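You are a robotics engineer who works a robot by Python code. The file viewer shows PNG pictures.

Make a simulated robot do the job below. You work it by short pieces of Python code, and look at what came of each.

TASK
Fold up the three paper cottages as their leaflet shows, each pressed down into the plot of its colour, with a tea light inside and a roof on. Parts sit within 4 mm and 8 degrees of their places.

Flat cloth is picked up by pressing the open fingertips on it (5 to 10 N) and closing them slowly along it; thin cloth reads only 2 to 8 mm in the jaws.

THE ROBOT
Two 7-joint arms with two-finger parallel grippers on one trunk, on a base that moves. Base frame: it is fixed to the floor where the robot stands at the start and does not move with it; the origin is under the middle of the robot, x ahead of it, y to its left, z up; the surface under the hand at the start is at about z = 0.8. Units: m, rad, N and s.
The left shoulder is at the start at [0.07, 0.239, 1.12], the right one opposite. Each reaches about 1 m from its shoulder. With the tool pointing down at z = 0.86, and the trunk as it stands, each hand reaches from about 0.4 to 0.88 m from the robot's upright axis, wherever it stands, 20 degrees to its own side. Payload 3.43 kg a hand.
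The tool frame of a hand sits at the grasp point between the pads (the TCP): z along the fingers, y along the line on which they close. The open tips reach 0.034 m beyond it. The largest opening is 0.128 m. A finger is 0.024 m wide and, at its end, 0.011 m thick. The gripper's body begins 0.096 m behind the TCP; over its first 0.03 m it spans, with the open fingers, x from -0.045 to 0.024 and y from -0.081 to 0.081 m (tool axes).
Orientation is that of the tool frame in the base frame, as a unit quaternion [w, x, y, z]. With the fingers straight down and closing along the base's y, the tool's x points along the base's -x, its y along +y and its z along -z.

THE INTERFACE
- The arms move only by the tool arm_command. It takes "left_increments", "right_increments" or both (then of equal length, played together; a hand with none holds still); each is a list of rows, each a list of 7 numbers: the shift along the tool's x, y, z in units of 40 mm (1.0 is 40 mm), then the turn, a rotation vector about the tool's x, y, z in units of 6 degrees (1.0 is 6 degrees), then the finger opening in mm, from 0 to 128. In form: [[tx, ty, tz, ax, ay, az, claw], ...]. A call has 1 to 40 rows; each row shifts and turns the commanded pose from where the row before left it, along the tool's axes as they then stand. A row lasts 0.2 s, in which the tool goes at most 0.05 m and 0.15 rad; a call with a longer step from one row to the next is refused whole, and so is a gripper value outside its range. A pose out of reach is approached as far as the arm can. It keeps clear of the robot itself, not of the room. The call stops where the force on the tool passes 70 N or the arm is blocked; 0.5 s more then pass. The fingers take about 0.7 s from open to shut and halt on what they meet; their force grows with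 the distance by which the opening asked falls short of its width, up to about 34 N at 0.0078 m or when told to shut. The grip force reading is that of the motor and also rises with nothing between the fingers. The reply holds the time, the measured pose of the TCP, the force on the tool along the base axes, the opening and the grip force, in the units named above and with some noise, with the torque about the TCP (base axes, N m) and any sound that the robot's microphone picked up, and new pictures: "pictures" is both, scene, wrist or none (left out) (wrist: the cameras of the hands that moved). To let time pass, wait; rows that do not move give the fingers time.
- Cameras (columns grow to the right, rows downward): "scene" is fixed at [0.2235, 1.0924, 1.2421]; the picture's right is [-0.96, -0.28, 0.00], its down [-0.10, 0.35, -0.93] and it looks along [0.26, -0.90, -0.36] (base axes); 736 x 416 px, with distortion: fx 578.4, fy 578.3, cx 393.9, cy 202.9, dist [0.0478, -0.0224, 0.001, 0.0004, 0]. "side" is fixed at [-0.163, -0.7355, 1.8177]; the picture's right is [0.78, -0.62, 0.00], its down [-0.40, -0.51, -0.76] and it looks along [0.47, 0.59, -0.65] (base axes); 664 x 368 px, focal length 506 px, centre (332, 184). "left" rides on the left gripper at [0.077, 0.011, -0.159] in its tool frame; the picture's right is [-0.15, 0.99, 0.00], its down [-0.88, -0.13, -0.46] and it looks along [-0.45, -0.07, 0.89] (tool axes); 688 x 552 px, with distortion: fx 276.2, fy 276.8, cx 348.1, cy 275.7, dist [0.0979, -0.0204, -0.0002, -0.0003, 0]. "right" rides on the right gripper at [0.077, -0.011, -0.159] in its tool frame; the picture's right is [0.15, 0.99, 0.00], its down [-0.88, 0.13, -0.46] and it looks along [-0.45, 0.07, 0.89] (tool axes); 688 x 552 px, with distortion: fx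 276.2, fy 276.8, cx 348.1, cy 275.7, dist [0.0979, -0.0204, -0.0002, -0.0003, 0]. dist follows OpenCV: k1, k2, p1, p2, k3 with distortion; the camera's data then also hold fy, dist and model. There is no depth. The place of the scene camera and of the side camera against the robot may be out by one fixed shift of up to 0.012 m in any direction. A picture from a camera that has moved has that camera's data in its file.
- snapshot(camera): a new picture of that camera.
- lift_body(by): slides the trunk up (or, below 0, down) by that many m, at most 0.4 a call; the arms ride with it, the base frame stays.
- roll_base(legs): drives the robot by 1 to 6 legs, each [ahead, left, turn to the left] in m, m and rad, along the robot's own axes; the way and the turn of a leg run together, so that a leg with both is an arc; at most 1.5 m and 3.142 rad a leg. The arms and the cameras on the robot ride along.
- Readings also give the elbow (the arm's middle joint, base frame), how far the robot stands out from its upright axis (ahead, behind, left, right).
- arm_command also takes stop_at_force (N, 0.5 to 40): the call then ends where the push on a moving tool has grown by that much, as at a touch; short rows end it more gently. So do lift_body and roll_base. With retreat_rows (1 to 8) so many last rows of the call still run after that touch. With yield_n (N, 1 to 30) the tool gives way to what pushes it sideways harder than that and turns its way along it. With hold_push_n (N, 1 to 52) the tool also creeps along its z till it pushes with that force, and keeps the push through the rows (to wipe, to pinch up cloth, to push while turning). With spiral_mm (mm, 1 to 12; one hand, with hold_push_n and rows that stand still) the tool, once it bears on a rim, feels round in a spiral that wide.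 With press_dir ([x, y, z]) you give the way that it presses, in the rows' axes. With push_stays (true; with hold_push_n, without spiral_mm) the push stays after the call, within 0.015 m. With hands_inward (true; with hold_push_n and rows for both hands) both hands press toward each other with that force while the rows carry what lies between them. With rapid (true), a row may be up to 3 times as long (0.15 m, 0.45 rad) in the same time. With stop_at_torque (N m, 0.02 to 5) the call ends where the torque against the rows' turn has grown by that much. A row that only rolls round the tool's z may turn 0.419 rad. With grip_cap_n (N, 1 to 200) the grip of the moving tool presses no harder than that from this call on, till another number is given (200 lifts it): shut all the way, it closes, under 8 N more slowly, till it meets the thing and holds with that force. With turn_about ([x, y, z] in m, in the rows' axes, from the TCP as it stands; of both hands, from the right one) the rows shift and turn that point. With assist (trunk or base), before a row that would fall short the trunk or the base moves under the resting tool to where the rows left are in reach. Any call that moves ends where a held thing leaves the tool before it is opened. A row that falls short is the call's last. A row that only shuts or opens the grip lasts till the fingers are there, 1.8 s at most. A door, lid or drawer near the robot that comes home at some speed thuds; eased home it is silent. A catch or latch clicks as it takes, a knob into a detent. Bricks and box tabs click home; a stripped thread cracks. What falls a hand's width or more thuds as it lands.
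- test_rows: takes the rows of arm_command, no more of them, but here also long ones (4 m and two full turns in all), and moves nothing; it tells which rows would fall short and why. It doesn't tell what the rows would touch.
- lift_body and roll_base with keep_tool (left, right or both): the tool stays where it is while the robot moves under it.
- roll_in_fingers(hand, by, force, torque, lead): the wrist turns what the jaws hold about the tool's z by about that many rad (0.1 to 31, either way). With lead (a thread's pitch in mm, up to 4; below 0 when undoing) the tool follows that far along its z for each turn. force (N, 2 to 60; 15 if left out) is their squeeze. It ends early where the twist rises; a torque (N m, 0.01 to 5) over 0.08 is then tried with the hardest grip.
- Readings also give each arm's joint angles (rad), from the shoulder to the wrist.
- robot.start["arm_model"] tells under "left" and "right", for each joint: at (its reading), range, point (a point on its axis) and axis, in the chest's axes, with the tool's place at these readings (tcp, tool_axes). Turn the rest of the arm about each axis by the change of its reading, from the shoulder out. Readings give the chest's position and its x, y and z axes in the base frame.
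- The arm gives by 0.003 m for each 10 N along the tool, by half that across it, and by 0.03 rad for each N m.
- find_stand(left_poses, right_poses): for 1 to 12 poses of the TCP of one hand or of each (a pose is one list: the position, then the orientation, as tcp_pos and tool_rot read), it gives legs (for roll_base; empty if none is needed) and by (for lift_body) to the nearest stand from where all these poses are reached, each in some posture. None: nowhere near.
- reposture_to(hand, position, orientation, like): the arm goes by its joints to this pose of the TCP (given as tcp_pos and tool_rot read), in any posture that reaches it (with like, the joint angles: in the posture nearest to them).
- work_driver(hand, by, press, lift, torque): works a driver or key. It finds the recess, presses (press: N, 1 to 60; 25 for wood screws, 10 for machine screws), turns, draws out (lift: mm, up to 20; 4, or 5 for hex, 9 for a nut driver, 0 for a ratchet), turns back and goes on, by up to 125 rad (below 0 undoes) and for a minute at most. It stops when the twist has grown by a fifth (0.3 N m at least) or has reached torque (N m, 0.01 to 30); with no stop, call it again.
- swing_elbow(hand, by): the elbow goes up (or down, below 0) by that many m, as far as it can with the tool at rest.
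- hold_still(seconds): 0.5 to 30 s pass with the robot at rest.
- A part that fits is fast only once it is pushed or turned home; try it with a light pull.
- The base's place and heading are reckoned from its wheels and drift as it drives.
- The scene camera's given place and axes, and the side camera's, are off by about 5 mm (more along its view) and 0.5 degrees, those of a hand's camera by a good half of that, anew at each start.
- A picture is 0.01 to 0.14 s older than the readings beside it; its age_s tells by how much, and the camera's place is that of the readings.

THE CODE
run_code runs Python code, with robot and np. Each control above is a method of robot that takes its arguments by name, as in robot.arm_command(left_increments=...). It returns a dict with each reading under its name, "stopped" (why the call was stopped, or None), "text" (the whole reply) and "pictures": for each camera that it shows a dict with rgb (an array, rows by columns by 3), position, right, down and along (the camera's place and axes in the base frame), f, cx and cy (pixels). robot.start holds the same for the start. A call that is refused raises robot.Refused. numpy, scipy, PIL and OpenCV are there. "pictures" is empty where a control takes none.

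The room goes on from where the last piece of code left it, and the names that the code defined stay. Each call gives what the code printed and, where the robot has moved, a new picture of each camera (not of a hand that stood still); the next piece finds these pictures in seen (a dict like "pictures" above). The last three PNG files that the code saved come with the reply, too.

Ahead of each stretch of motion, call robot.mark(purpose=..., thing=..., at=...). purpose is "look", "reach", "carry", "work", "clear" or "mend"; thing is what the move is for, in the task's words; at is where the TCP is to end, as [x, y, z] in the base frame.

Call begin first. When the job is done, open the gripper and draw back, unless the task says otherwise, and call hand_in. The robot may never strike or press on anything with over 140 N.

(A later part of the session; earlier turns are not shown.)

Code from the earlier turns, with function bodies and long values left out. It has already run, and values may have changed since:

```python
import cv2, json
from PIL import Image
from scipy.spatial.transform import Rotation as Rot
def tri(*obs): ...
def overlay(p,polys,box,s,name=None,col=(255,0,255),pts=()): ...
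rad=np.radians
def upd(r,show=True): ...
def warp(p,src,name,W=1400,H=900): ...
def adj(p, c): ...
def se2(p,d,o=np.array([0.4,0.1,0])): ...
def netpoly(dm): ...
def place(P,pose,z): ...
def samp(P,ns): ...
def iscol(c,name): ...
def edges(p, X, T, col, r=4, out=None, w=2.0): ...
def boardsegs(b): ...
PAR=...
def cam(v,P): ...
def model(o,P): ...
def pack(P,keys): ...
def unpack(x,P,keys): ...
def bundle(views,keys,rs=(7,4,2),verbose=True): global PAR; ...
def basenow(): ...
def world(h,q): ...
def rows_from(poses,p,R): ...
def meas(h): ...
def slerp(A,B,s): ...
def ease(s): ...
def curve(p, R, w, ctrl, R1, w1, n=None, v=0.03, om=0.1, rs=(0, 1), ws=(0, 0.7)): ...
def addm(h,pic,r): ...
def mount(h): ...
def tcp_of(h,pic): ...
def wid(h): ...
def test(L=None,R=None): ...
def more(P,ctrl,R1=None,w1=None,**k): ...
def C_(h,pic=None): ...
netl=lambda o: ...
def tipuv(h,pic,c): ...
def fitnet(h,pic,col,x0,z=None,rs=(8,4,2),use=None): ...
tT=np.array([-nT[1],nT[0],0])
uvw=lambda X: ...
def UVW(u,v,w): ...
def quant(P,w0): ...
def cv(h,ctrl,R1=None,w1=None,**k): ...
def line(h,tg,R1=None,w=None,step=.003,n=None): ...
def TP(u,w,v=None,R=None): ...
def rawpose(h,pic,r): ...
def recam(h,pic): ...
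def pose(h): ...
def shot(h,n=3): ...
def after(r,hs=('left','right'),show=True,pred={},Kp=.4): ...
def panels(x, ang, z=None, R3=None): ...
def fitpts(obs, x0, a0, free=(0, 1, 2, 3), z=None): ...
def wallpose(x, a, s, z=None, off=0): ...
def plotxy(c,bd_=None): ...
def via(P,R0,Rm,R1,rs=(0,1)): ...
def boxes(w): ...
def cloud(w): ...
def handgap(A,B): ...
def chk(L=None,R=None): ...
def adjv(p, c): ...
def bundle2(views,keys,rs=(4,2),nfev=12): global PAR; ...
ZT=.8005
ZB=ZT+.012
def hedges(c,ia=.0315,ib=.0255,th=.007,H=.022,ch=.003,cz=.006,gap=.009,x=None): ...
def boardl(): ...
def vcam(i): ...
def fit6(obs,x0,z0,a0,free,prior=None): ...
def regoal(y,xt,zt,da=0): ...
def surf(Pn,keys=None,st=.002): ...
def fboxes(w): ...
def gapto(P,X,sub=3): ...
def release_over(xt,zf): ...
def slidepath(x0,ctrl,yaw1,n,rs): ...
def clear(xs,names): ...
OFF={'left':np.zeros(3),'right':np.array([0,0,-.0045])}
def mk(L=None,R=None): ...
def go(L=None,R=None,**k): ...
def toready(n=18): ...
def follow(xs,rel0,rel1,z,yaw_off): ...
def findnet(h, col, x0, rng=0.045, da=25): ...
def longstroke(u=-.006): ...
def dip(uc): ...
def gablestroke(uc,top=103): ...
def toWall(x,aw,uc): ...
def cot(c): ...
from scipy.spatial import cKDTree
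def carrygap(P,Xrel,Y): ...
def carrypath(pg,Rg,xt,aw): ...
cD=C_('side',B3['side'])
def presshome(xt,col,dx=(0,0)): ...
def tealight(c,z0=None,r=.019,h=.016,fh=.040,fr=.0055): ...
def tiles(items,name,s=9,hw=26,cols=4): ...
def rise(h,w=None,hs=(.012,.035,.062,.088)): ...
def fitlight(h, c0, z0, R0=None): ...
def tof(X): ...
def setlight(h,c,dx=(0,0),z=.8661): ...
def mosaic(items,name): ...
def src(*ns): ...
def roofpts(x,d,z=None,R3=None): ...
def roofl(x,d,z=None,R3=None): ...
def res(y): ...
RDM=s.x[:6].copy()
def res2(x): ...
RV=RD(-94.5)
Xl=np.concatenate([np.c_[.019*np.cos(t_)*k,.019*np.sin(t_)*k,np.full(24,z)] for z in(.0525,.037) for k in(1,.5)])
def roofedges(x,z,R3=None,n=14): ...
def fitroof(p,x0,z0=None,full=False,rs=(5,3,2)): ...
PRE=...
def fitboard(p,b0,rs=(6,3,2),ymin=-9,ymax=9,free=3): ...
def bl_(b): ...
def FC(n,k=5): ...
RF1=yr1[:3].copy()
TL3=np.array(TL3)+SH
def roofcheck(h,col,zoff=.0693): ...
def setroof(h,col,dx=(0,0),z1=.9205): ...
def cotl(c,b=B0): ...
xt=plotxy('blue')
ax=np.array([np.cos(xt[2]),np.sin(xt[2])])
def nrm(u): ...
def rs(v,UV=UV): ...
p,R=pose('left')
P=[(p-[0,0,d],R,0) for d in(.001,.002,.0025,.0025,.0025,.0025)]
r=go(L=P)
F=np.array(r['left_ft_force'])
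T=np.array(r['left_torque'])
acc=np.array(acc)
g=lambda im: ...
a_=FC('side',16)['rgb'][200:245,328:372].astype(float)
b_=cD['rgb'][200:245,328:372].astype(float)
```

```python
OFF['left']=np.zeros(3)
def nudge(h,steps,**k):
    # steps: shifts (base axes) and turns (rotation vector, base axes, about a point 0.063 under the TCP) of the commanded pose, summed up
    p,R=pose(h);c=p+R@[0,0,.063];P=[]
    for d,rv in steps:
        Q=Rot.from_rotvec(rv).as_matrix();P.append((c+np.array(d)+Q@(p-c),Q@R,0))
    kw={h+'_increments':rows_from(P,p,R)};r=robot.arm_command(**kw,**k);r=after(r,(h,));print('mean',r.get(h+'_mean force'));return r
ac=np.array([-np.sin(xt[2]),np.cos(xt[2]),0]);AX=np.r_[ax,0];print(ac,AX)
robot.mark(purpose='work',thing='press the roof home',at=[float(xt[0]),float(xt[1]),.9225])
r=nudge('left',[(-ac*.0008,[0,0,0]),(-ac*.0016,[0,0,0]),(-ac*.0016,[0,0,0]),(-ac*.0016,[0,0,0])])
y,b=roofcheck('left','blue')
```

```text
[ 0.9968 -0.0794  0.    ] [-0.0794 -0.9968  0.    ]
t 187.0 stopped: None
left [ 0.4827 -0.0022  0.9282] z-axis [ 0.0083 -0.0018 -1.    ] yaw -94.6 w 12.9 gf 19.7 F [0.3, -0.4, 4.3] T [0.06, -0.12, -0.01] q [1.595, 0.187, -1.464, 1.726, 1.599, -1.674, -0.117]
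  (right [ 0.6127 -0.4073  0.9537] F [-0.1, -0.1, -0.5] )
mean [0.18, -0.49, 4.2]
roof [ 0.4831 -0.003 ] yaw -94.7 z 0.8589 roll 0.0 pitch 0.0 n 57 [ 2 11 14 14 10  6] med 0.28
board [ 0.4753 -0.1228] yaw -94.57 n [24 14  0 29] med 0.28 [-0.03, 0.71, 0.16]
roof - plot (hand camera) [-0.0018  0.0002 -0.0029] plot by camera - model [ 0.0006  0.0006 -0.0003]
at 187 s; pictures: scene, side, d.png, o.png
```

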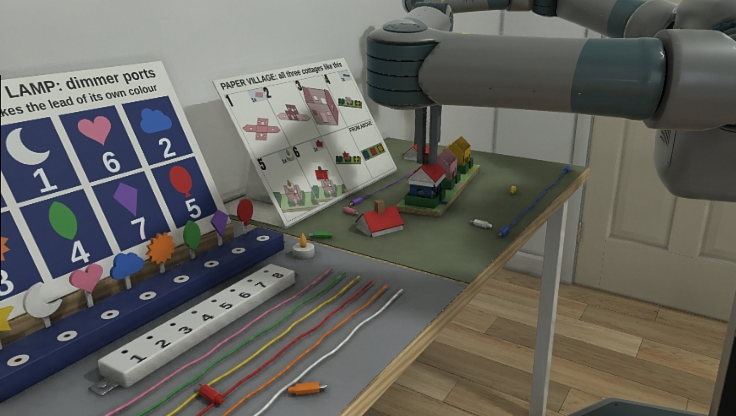

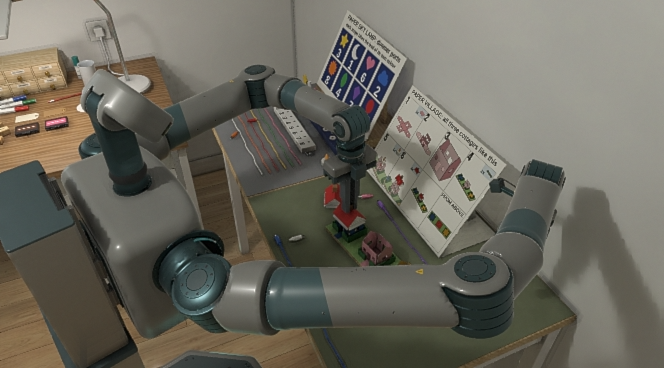

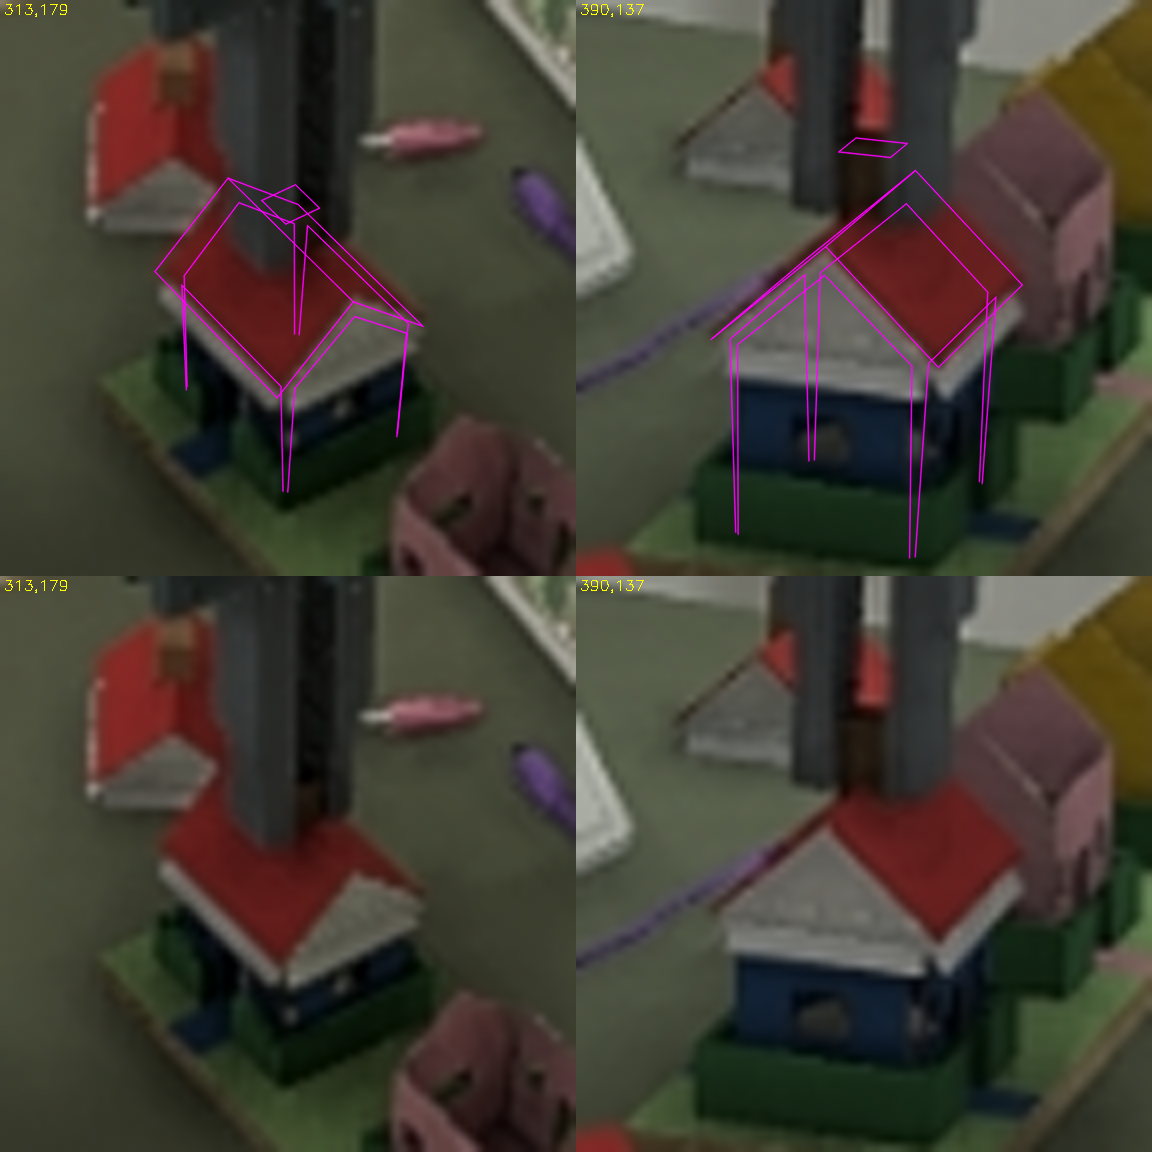

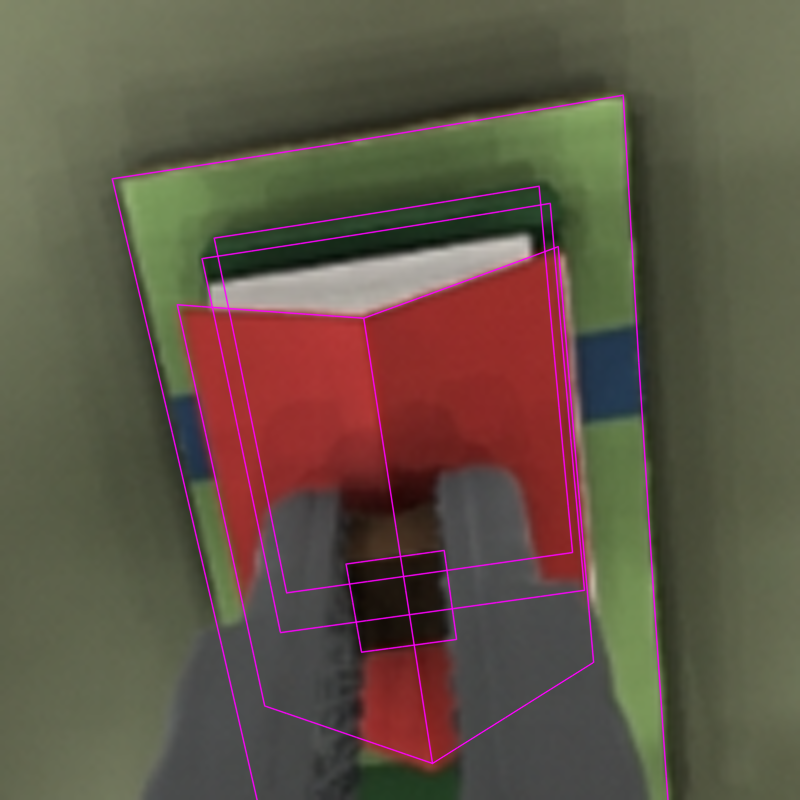

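```python
dz=lambda mm:np.array([0,0,mm*.001]);RL=AX*rad(2);PT=ac*rad(1.2)
st=[(dz(-.5),RL*.6),(dz(-.9),RL),(ac*.0016+dz(-.9),RL),(ac*.0032+dz(-.9),RL),(ac*.0032+dz(-1.8),RL*.6),(ac*.0024+dz(-3),PT*.4),(ac*.0018+dz(-4.2),PT),(ac*.0018+dz(-5),PT)]
r=nudge('left',st,stop_at_force=5)
y,b=roofcheck('left','blue')
p,R=pose('left');y6=fitroof(C_('left'),np.r_[p[:2],xt[2]],p[2]-.0693,full=True)
```

```text
t 188.9 stopped: None
left [ 0.4856 -0.0041  0.9228] z-axis [ 0.0048  0.0225 -0.9997] yaw -94.6 w 13.0 gf 19.8 F [-0.2, -0.2, 2.4] T [0.05, -0.01, 0.02] q [1.592, 0.171, -1.477, 1.703, 1.593, -1.684, -0.122]
  (right [ 0.6127 -0.4074  0.9537] F [0.2, -0.6, -0.2] )
mean None
roof [ 0.4856 -0.0039] yaw -94.8 z 0.8535 roll 0.0 pitch 0.0 n 57 [ 2 11 14 14 10  6] med 0.14
board [ 0.4759 -0.123 ] yaw -94.56 n [24 13  0 28] med 0.24 [-0.06, 0.52, 0.17]
roof - plot (hand camera) [ 0.0002 -0.0006 -0.0035] plot by camera - model [ 0.0011  0.0005 -0.0001]
roof [ 0.4858 -0.0037] yaw -94.8 z 0.8553 roll 0.0 pitch -0.1 n 56 [ 2 11 14 14  9  6] med 0.11
at 189 s; pictures: scene, left, side, d.png, o.png
```

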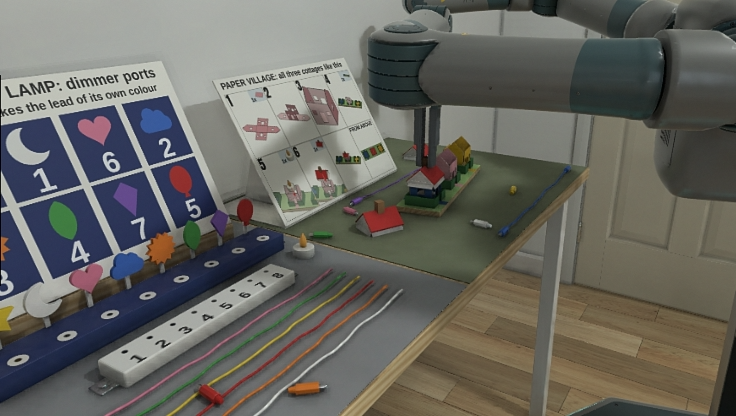

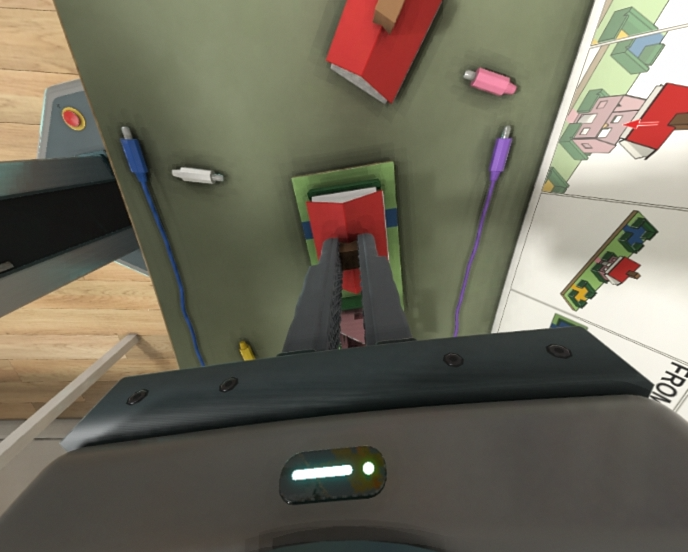

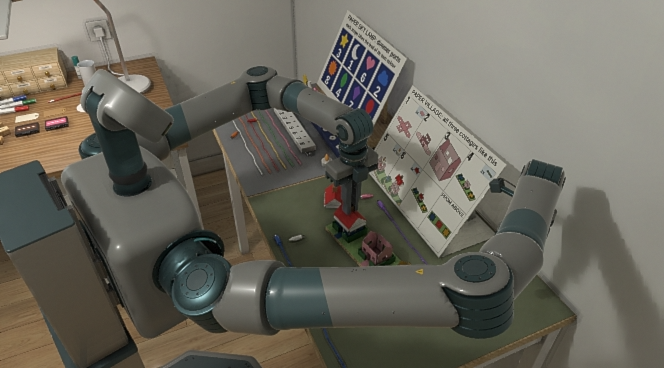

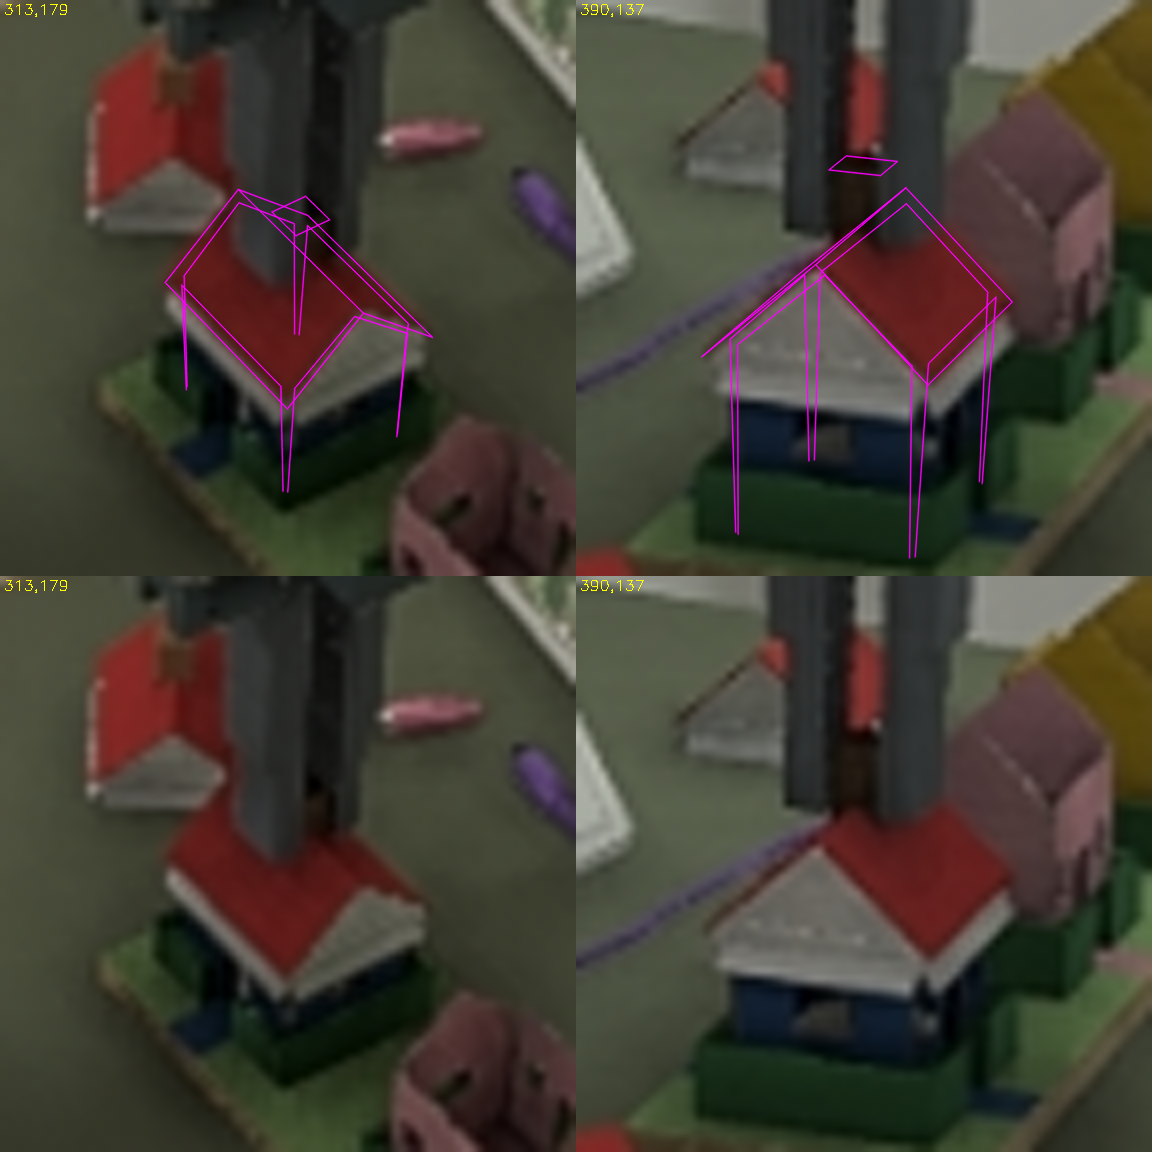

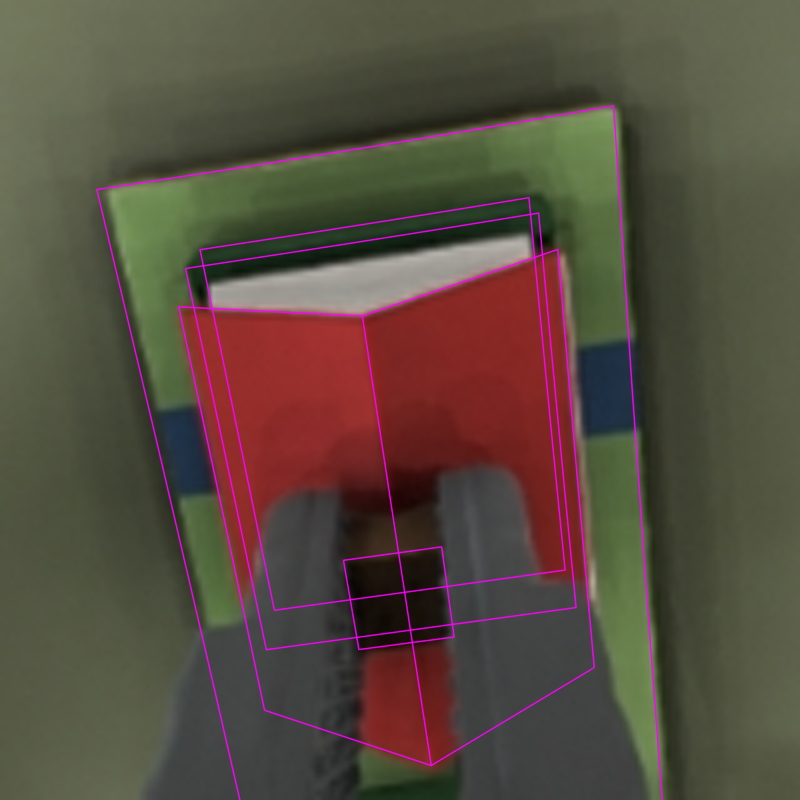

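```python
pD=FC('side');pS=FC('scene');Q={}
for nm,a,b in(('leaf BL',(365,166),(286,227)),('leaf TL',(414,86),(213,81)),('leaf TR',(507,163),(344,58)),('leaf BR',(440,256),(397,171)),('lamp BR',(367,138),(229,221)),('lamp TR',(407,56),(162,61)),('balloon',(349,133),(245,210))):
    X,e=tri((pD,*a),(pS,*b));Q[nm]=X;print(nm,X,e)
def quad(a,b,c,d,n=40):
    s,t=np.meshgrid(np.linspace(0,1,n),np.linspace(0,1,n));s=s.reshape(-1,1);t=t.reshape(-1,1);return (a*(1-s)+b*s)*(1-t)+(d*(1-s)+c*s)*t
OBS=np.r_[quad(Q['leaf BL'],Q['leaf BR'],Q['leaf TR'],Q['leaf TL']),quad(Q['lamp BR'],Q['lamp BR']+tT*.35,Q['lamp TR']+tT*.35,Q['lamp TR']),[Q['balloon']+[0,0,.012]]]
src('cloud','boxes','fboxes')
hv=np.r_[TL3[:2],.888];p,R=pose('left')
P=[(p+[0,0,.002],R,28),(p+[0,0,.012],R,28),(p+[0,0,.028],R,28)]
P=more(P,[p+[.01,.02,.055],hv+[-.02,-.05,.09],hv],RV,28,n=13)
TO=cKDTree(OBS);print([int(TO.query(cloud(w)@Rr.T+q)[0].min()*1000) for q,Rr,w in P+[(np.r_[TL3[:2],.853],RV,28)]])
chk(P,None);print(TL3)
```

```text
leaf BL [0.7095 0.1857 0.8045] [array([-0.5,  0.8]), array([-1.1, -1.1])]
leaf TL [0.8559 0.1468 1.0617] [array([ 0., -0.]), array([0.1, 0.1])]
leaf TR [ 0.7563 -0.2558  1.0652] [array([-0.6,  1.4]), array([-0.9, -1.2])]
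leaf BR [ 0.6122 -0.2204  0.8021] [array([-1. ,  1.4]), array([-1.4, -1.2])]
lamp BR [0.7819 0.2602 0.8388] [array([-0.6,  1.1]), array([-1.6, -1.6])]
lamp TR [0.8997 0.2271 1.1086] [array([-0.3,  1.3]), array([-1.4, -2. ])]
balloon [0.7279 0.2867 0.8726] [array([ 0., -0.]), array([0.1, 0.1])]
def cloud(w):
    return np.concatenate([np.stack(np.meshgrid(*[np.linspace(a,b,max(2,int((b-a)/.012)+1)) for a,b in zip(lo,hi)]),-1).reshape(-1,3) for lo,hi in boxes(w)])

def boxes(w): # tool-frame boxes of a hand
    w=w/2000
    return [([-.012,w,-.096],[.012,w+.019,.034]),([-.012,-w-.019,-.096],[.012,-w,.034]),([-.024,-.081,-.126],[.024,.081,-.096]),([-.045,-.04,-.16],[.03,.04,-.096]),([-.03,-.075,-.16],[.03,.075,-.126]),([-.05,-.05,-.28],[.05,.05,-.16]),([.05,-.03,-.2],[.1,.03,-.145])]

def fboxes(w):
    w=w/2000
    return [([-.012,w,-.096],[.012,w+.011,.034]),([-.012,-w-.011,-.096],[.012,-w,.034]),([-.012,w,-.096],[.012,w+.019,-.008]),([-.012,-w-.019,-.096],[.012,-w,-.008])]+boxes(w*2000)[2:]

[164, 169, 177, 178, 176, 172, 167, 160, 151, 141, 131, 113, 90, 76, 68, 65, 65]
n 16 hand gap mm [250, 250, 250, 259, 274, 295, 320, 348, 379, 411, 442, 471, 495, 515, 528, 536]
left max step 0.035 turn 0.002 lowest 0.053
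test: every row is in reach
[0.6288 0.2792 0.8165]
at 189 s; pictures: scene, side
```

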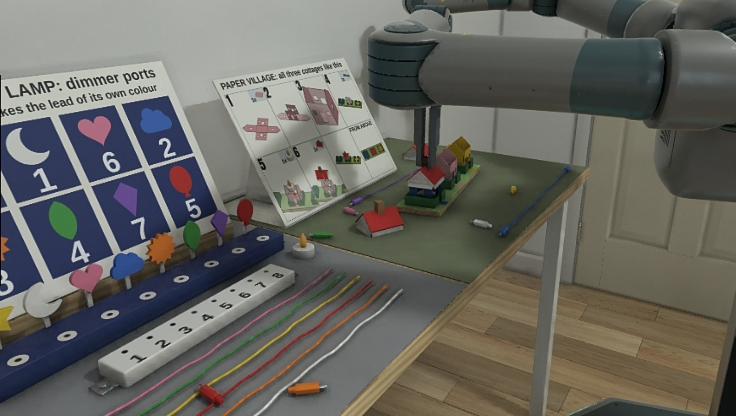

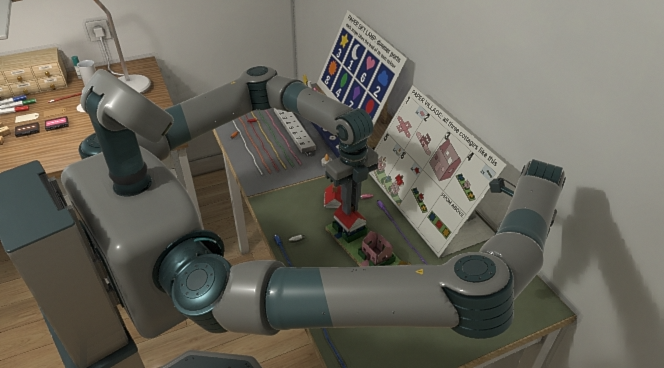

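```python
robot.mark(purpose='clear',thing='roof',at=(p+[0,0,.028]).tolist())
r=go(L=[(p,R,28)],grip_cap_n=200)
p,R=pose('left')
P=[(p+[0,0,.008],R,28),(p+[0,0,.024],R,28)]
P=more(P,[p+[.005,.01,.06],hv+[-.02,-.05,.09],hv],RV,28,n=13)
robot.mark(purpose='reach',thing='tea light',at=np.r_[TL3[:2],.853].tolist())
r=go(L=P)
cL=C_('left');c1=fitlight('left',TL3,ZT);print(c1,TL3)
overlay(cL,tealight(c1),(280,160,420,300),6,'o.png')
pD,pS=FC('side',8),FC('scene',8);X=np.r_[xt[:2],ZB+.05];pol=roofl(xt,RDM,ZB+.0408)
tiles([(pD,X,pol),(pS,X,pol)],'d.png',s=10,hw=34,cols=2)
```

```text
t 189.7 stopped: None
left [ 0.4851 -0.0044  0.9222] z-axis [ 0.0045  0.0239 -0.9997] yaw -94.6 w 27.9 gf 0.0 F [-0.5, -0.1, 0.2] T [-0.01, 0.03, -0.02] q [1.59, 0.169, -1.478, 1.702, 1.593, -1.684, -0.12]
  (right [ 0.6127 -0.4074  0.9537] F [-0.1, -0.5, 0.3] )
t 193.3 stopped: None
left [0.628  0.2796 0.887 ] z-axis [-0.0008  0.0004 -1.    ] yaw -94.6 w 27.9 gf 0.1 F [0.7, 0.5, 0.4] T [0.03, 0.0, 0.0] q [1.511, 0.616, -1.456, 1.456, 1.51, -1.644, -0.824]
  (right [ 0.6127 -0.4074  0.9537] F [0.6, 0.0, -0.2] )
[0.6281 0.2788] [0.6288 0.2792 0.8165]
at 193 s; pictures: scene, left, side, o.png, d.png
```

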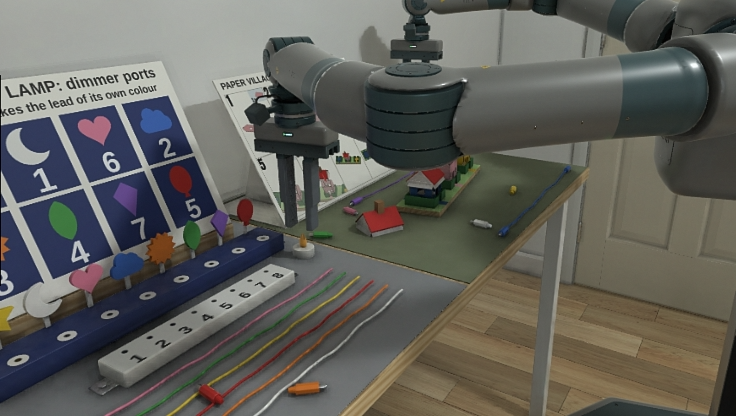

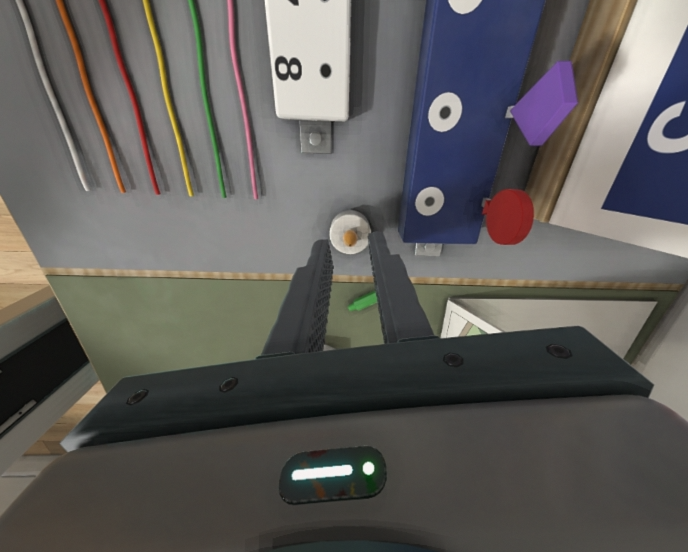

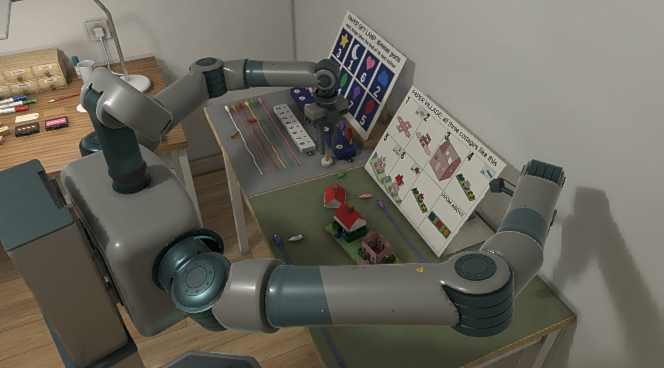

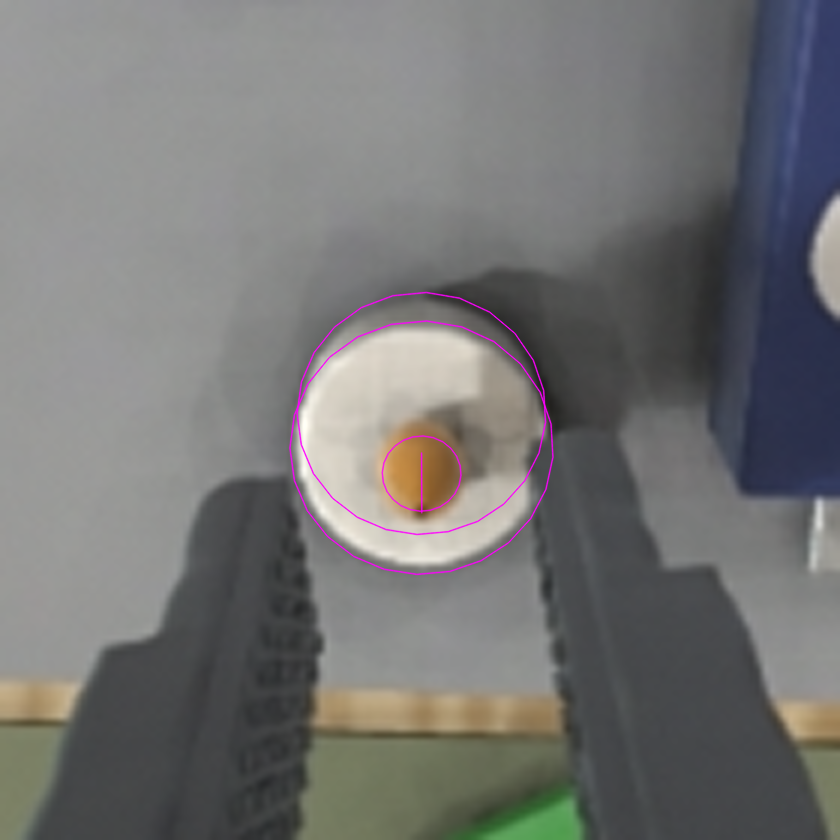

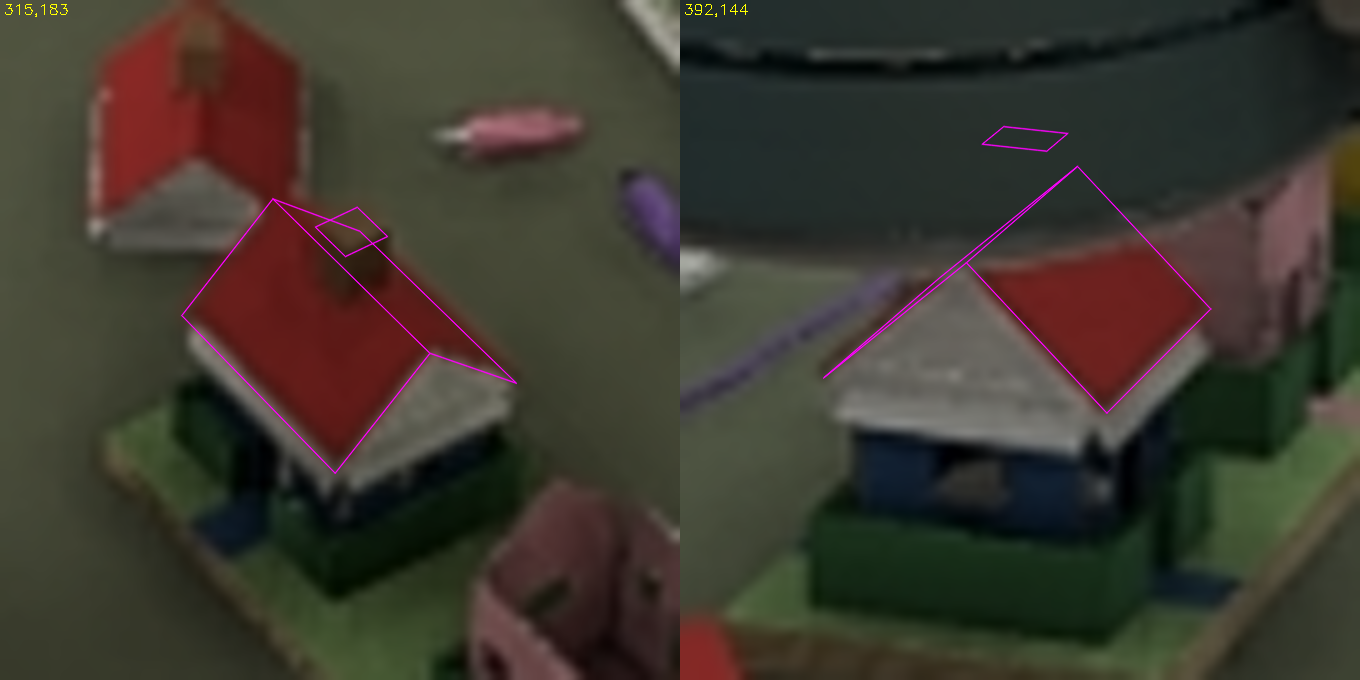

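```python
pg=np.r_[c1,.8532]
P=cv('left',[pg],RV,20,n=4,ws=(.3,1))+[(pg,RV,0)]
robot.mark(purpose='reach',thing='tea light',at=pg.tolist())
r=go(L=P,grip_cap_n=15)
c2=fitlight('left',c1,ZT);print(c2,c2-pose('left')[0][:2]);zpick=pose('left')[0][2]
overlay(C_('left'),tealight(c2),(280,160,420,300),6,'o.png')
def roofsurf(x,z):
    P=roofpts(x,RDM,z);r_,e,c=P['r'],P['e'],P['c']
    return np.r_[quad(r_[0],r_[1],e[1],e[0],15),quad(r_[0],r_[1],e[2],e[3],15),quad(*c,5)]
p,R=pose('left');hv=np.r_[plotxy('pink')[:2],.924]
P=curve(p,R,0,[p+[0,0,.10],(p+hv)/2+[.01,-.06,.12],hv+[.008,.012,.09],hv],RV,0,n=20)
print(carrygap(P,Xl,cot('pink')),carrygap(P,Xl,roofsurf(plotxy('blue'),.8535)),carrygap(P,Xl,roofsurf(RF1,ZT)));chk(P,None)
print([int(TO.query(cloud(w)@Rr.T+q)[0].min()*1000) for q,Rr,w in P])
```

```text
t 195.8 stopped: None
left [0.6279 0.2785 0.8527] z-axis [-0.0014  0.     -1.    ] yaw -94.4 w 10.9 gf 14.5 F [-0.1, 0.4, -0.3] T [-0.02, -0.04, -0.02] q [1.461, 0.613, -1.463, 1.45, 1.475, -1.602, -0.817]
  (right [ 0.6128 -0.4075  0.9536] F [0.0, -0.5, 0.8] )
[0.6271 0.279 ] [-0.0007  0.0004]
[374, 367, 355, 338, 317, 292, 265, 237, 207, 178, 148, 119, 91, 67, 48, 35, 24, 11, 11, 9] [254, 247, 235, 218, 197, 173, 148, 123, 100, 79, 64, 44, 35, 34, 42, 43, 49, 57, 62, 65] [113, 109, 99, 86, 72, 62, 62, 58, 65, 76, 92, 114, 135, 154, 173, 190, 202, 207, 208, 207]
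n 20 hand gap mm [534, 528, 517, 500, 479, 454, 427, 397, 366, 335, 303, 272, 243, 216, 192, 173, 159, 151, 147, 146]
left max step 0.034 turn 0.000 lowest 0.029
test: every row is in reach
[77, 82, 86, 95, 109, 122, 130, 137, 144, 151, 157, 163, 168, 172, 175, 176, 174, 170, 165, 161]
at 196 s; pictures: scene, left, side, o.png
```

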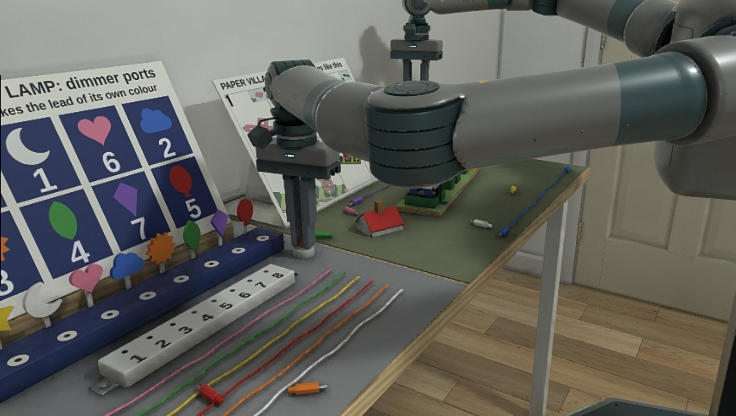

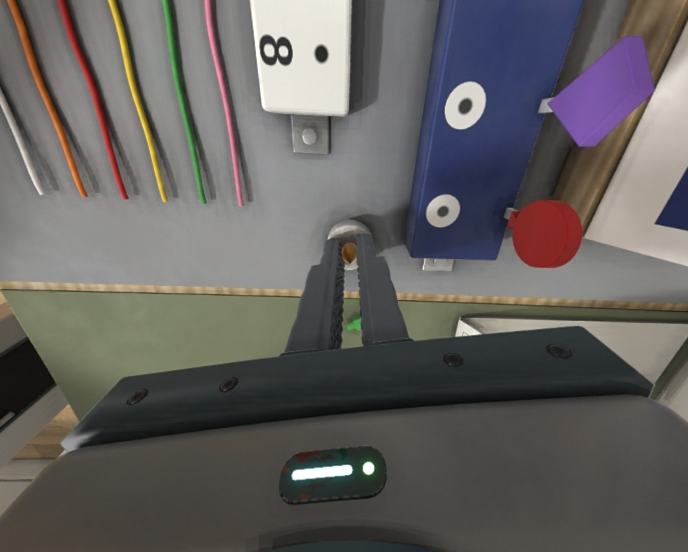

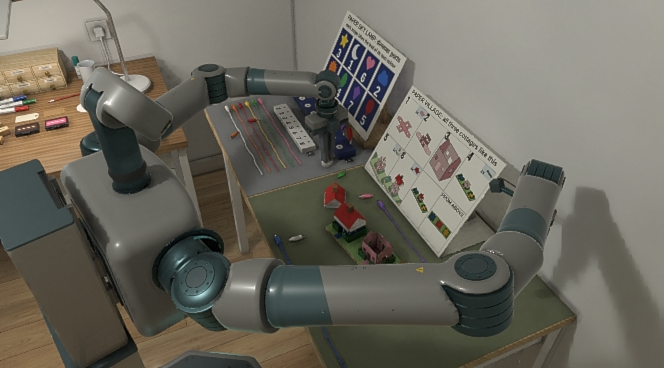

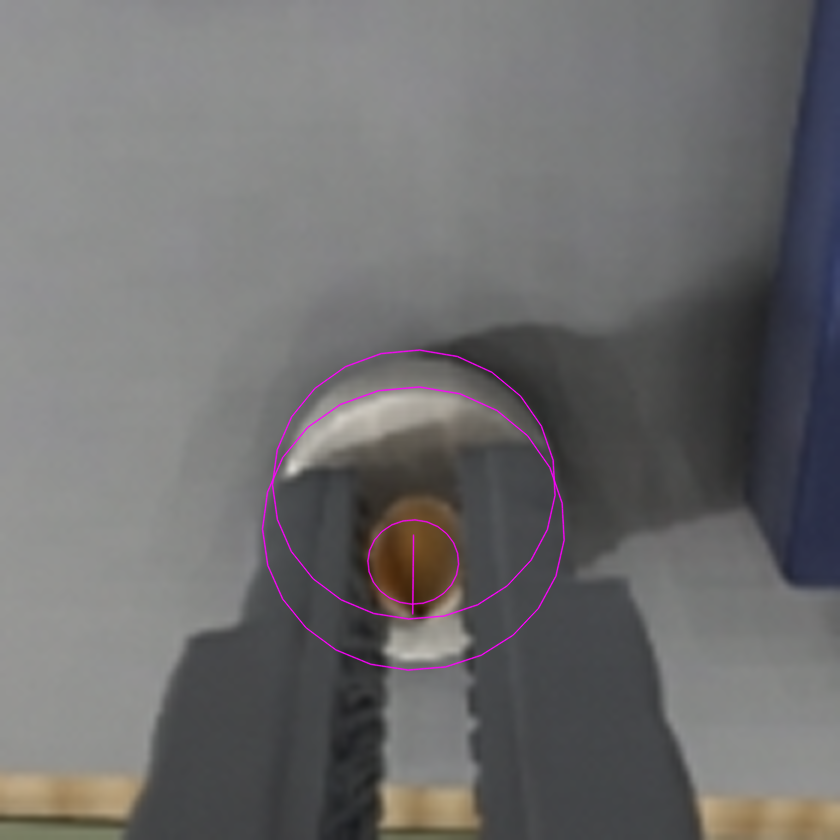

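```python
P=curve(p,R,0,[p+[0,0,.10],(p+hv)/2+[.005,-.08,.12],hv+[.002,.0,.10],hv],RV,0,n=20)
print(carrygap(P,Xl,cot('pink')),carrygap(P,Xl,roofsurf(plotxy('blue'),.8535)))
robot.mark(purpose='carry',thing='tea light',at=np.r_[hv[:2],.8661].tolist())
r=go(L=P)
cL=C_('left');b,_=fitboard(cL,PAR['board'],rs=(4,2));print(plotxy('pink',b)-plotxy('pink'))
yb=fitroof(cL,plotxy('blue'),.8535);print(yb[:3]-plotxy('blue',b))
overlay(cL,cotl('pink',PAR['board'])+hedges('pink',.031,.025,.006,.02)[3:],(270,140,430,300),6,'o.png');
```

```text
[374, 367, 354, 336, 314, 289, 262, 233, 203, 174, 144, 115, 89, 66, 50, 40, 28, 15, 13, 9] [254, 247, 234, 216, 194, 170, 145, 120, 96, 77, 62, 44, 38, 39, 48, 51, 56, 61, 64, 65]
t 200.3 stopped: None
left [ 0.4749 -0.123   0.924 ] z-axis [-0.0004 -0.001  -1.    ] yaw -94.5 w 10.9 gf 13.7 F [-0.3, 0.6, 0.2] T [-0.03, -0.02, -0.06] q [1.599, -0.089, -1.473, 1.461, 1.583, -1.663, -0.105]
  (right [ 0.613  -0.4076  0.9535] F [-0.4, 0.7, -0.2] )
board [ 0.4753 -0.1234] yaw -94.57 n [ 0 35  0 47] med 0.40 [0.43, 0.29]
[ 0.0006  0.0001 -0.0002]
roof [ 0.4849 -0.0042] yaw -94.3 z 0.8535 roll 0.0 pitch 0.0 n 50 [14 10  0  0 12 14] med 0.08
[-0.     -0.0005  0.0041]
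at 200 s; pictures: scene, left, side, o.png
```

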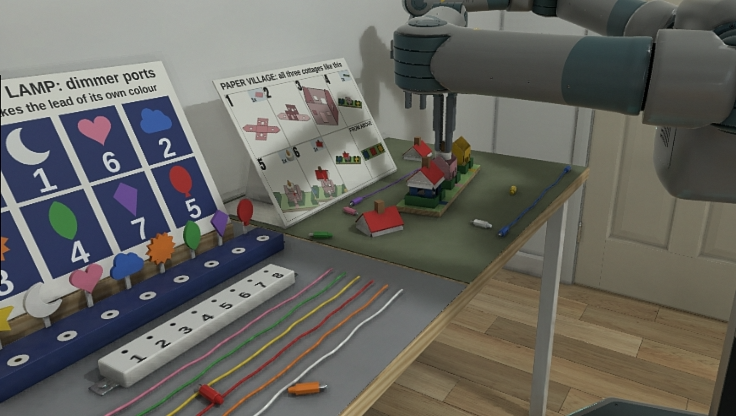

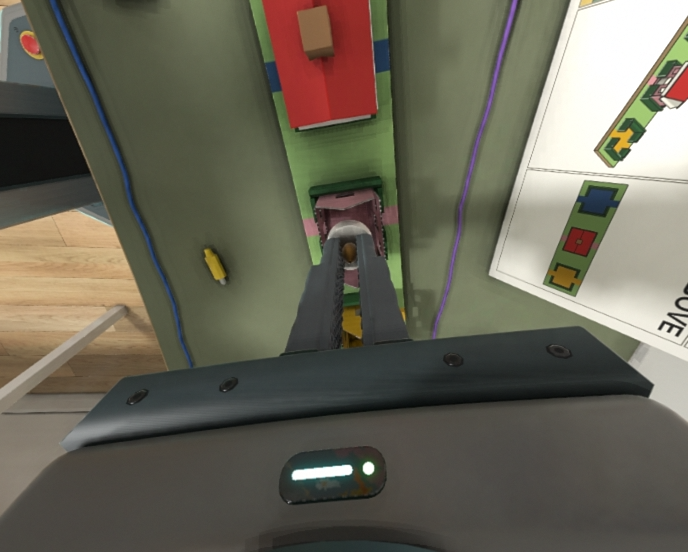

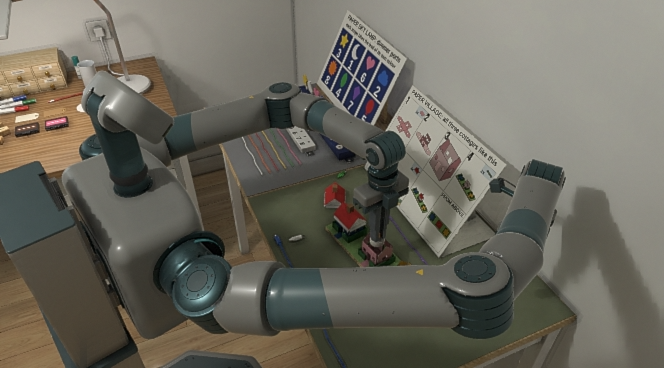

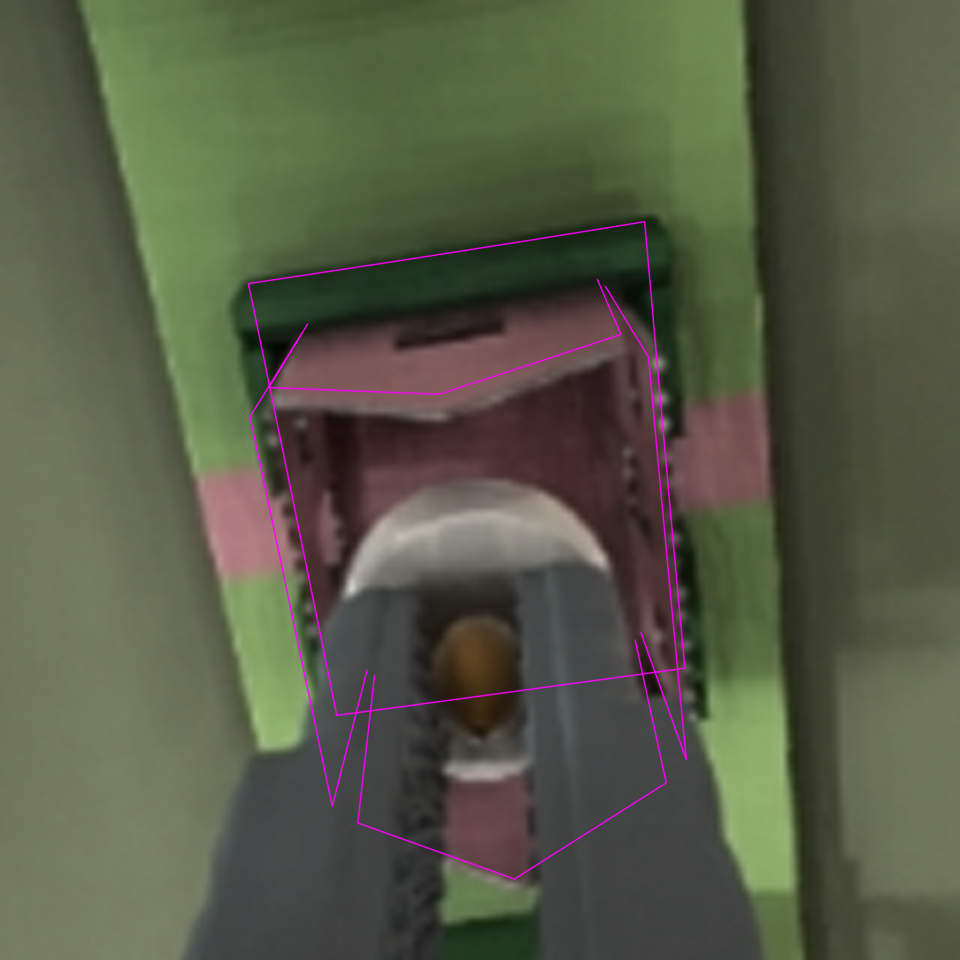

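```python
r=setlight('left','pink',(.0009,-.0002),z=.8659)
p,R=pose('left');PK=C_('left')
if abs(r['left_ft_force'][2])<5:
    robot.mark(purpose='clear',thing='tea light',at=(p+[0,0,.072]).tolist())
    r=go(L=[(p,R,19)],grip_cap_n=200)
    r=go(L=rise('left',19,(.008,.026,.05,.072)))
    shot('left',6);cL=C_('left');b,_=fitboard(cL,PAR['board'],rs=(4,2));print(plotxy('pink',b)-plotxy('pink'))
    c2=fitlight('left',plotxy('pink'),ZB+.001);print(c2-plotxy('pink',b)[:2])
    overlay(cL,cotl('pink',b)+hedges('pink',.031,.025,.006,.02,x=plotxy('pink',b))[3:],(290,160,410,295),8,'o.png');PK2=cL;PKb=b
```

```text
t 202.1 stopped: None
left [ 0.4759 -0.1241  0.8661] z-axis [-0.0008 -0.0026 -1.    ] yaw -94.5 w 10.9 gf 14.3 F [0.2, 0.1, -0.7] T [-0.02, -0.01, 0.01] q [1.529, -0.089, -1.539, 1.461, 1.522, -1.593, -0.108]
  (right [ 0.613  -0.4077  0.9534] F [-0.3, 0.3, 0.0] )
t 202.9 stopped: None
left [ 0.4759 -0.1244  0.8662] z-axis [-0.0015 -0.0031 -1.    ] yaw -94.5 w 19.1 gf 0.1 F [-0.1, 0.3, 0.3] T [-0.02, 0.02, -0.01] q [1.529, -0.089, -1.541, 1.459, 1.522, -1.593, -0.108]
  (right [ 0.6131 -0.4078  0.9534] F [0.0, -0.3, -0.4] )
t 204.3 stopped: None
left [ 0.4759 -0.1244  0.9382] z-axis [-0.0019 -0.0033 -1.    ] yaw -94.6 w 19.1 gf 0.2 F [0.4, 0.2, -0.6] T [0.03, 0.01, 0.04] q [1.62, -0.094, -1.468, 1.449, 1.604, -1.669, -0.11]
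  (right [ 0.6131 -0.4079  0.9533] F [-1.1, -1.3, -0.1] )
board [ 0.4752 -0.1244] yaw -94.55 n [ 0 37  3 39] med 0.39 [0.4, -0.04, 0.39]
[ 0.0004 -0.001  -0.    ]
[ 0.0003 -0.0004]
at 204 s; pictures: scene, left, side, o.png
```

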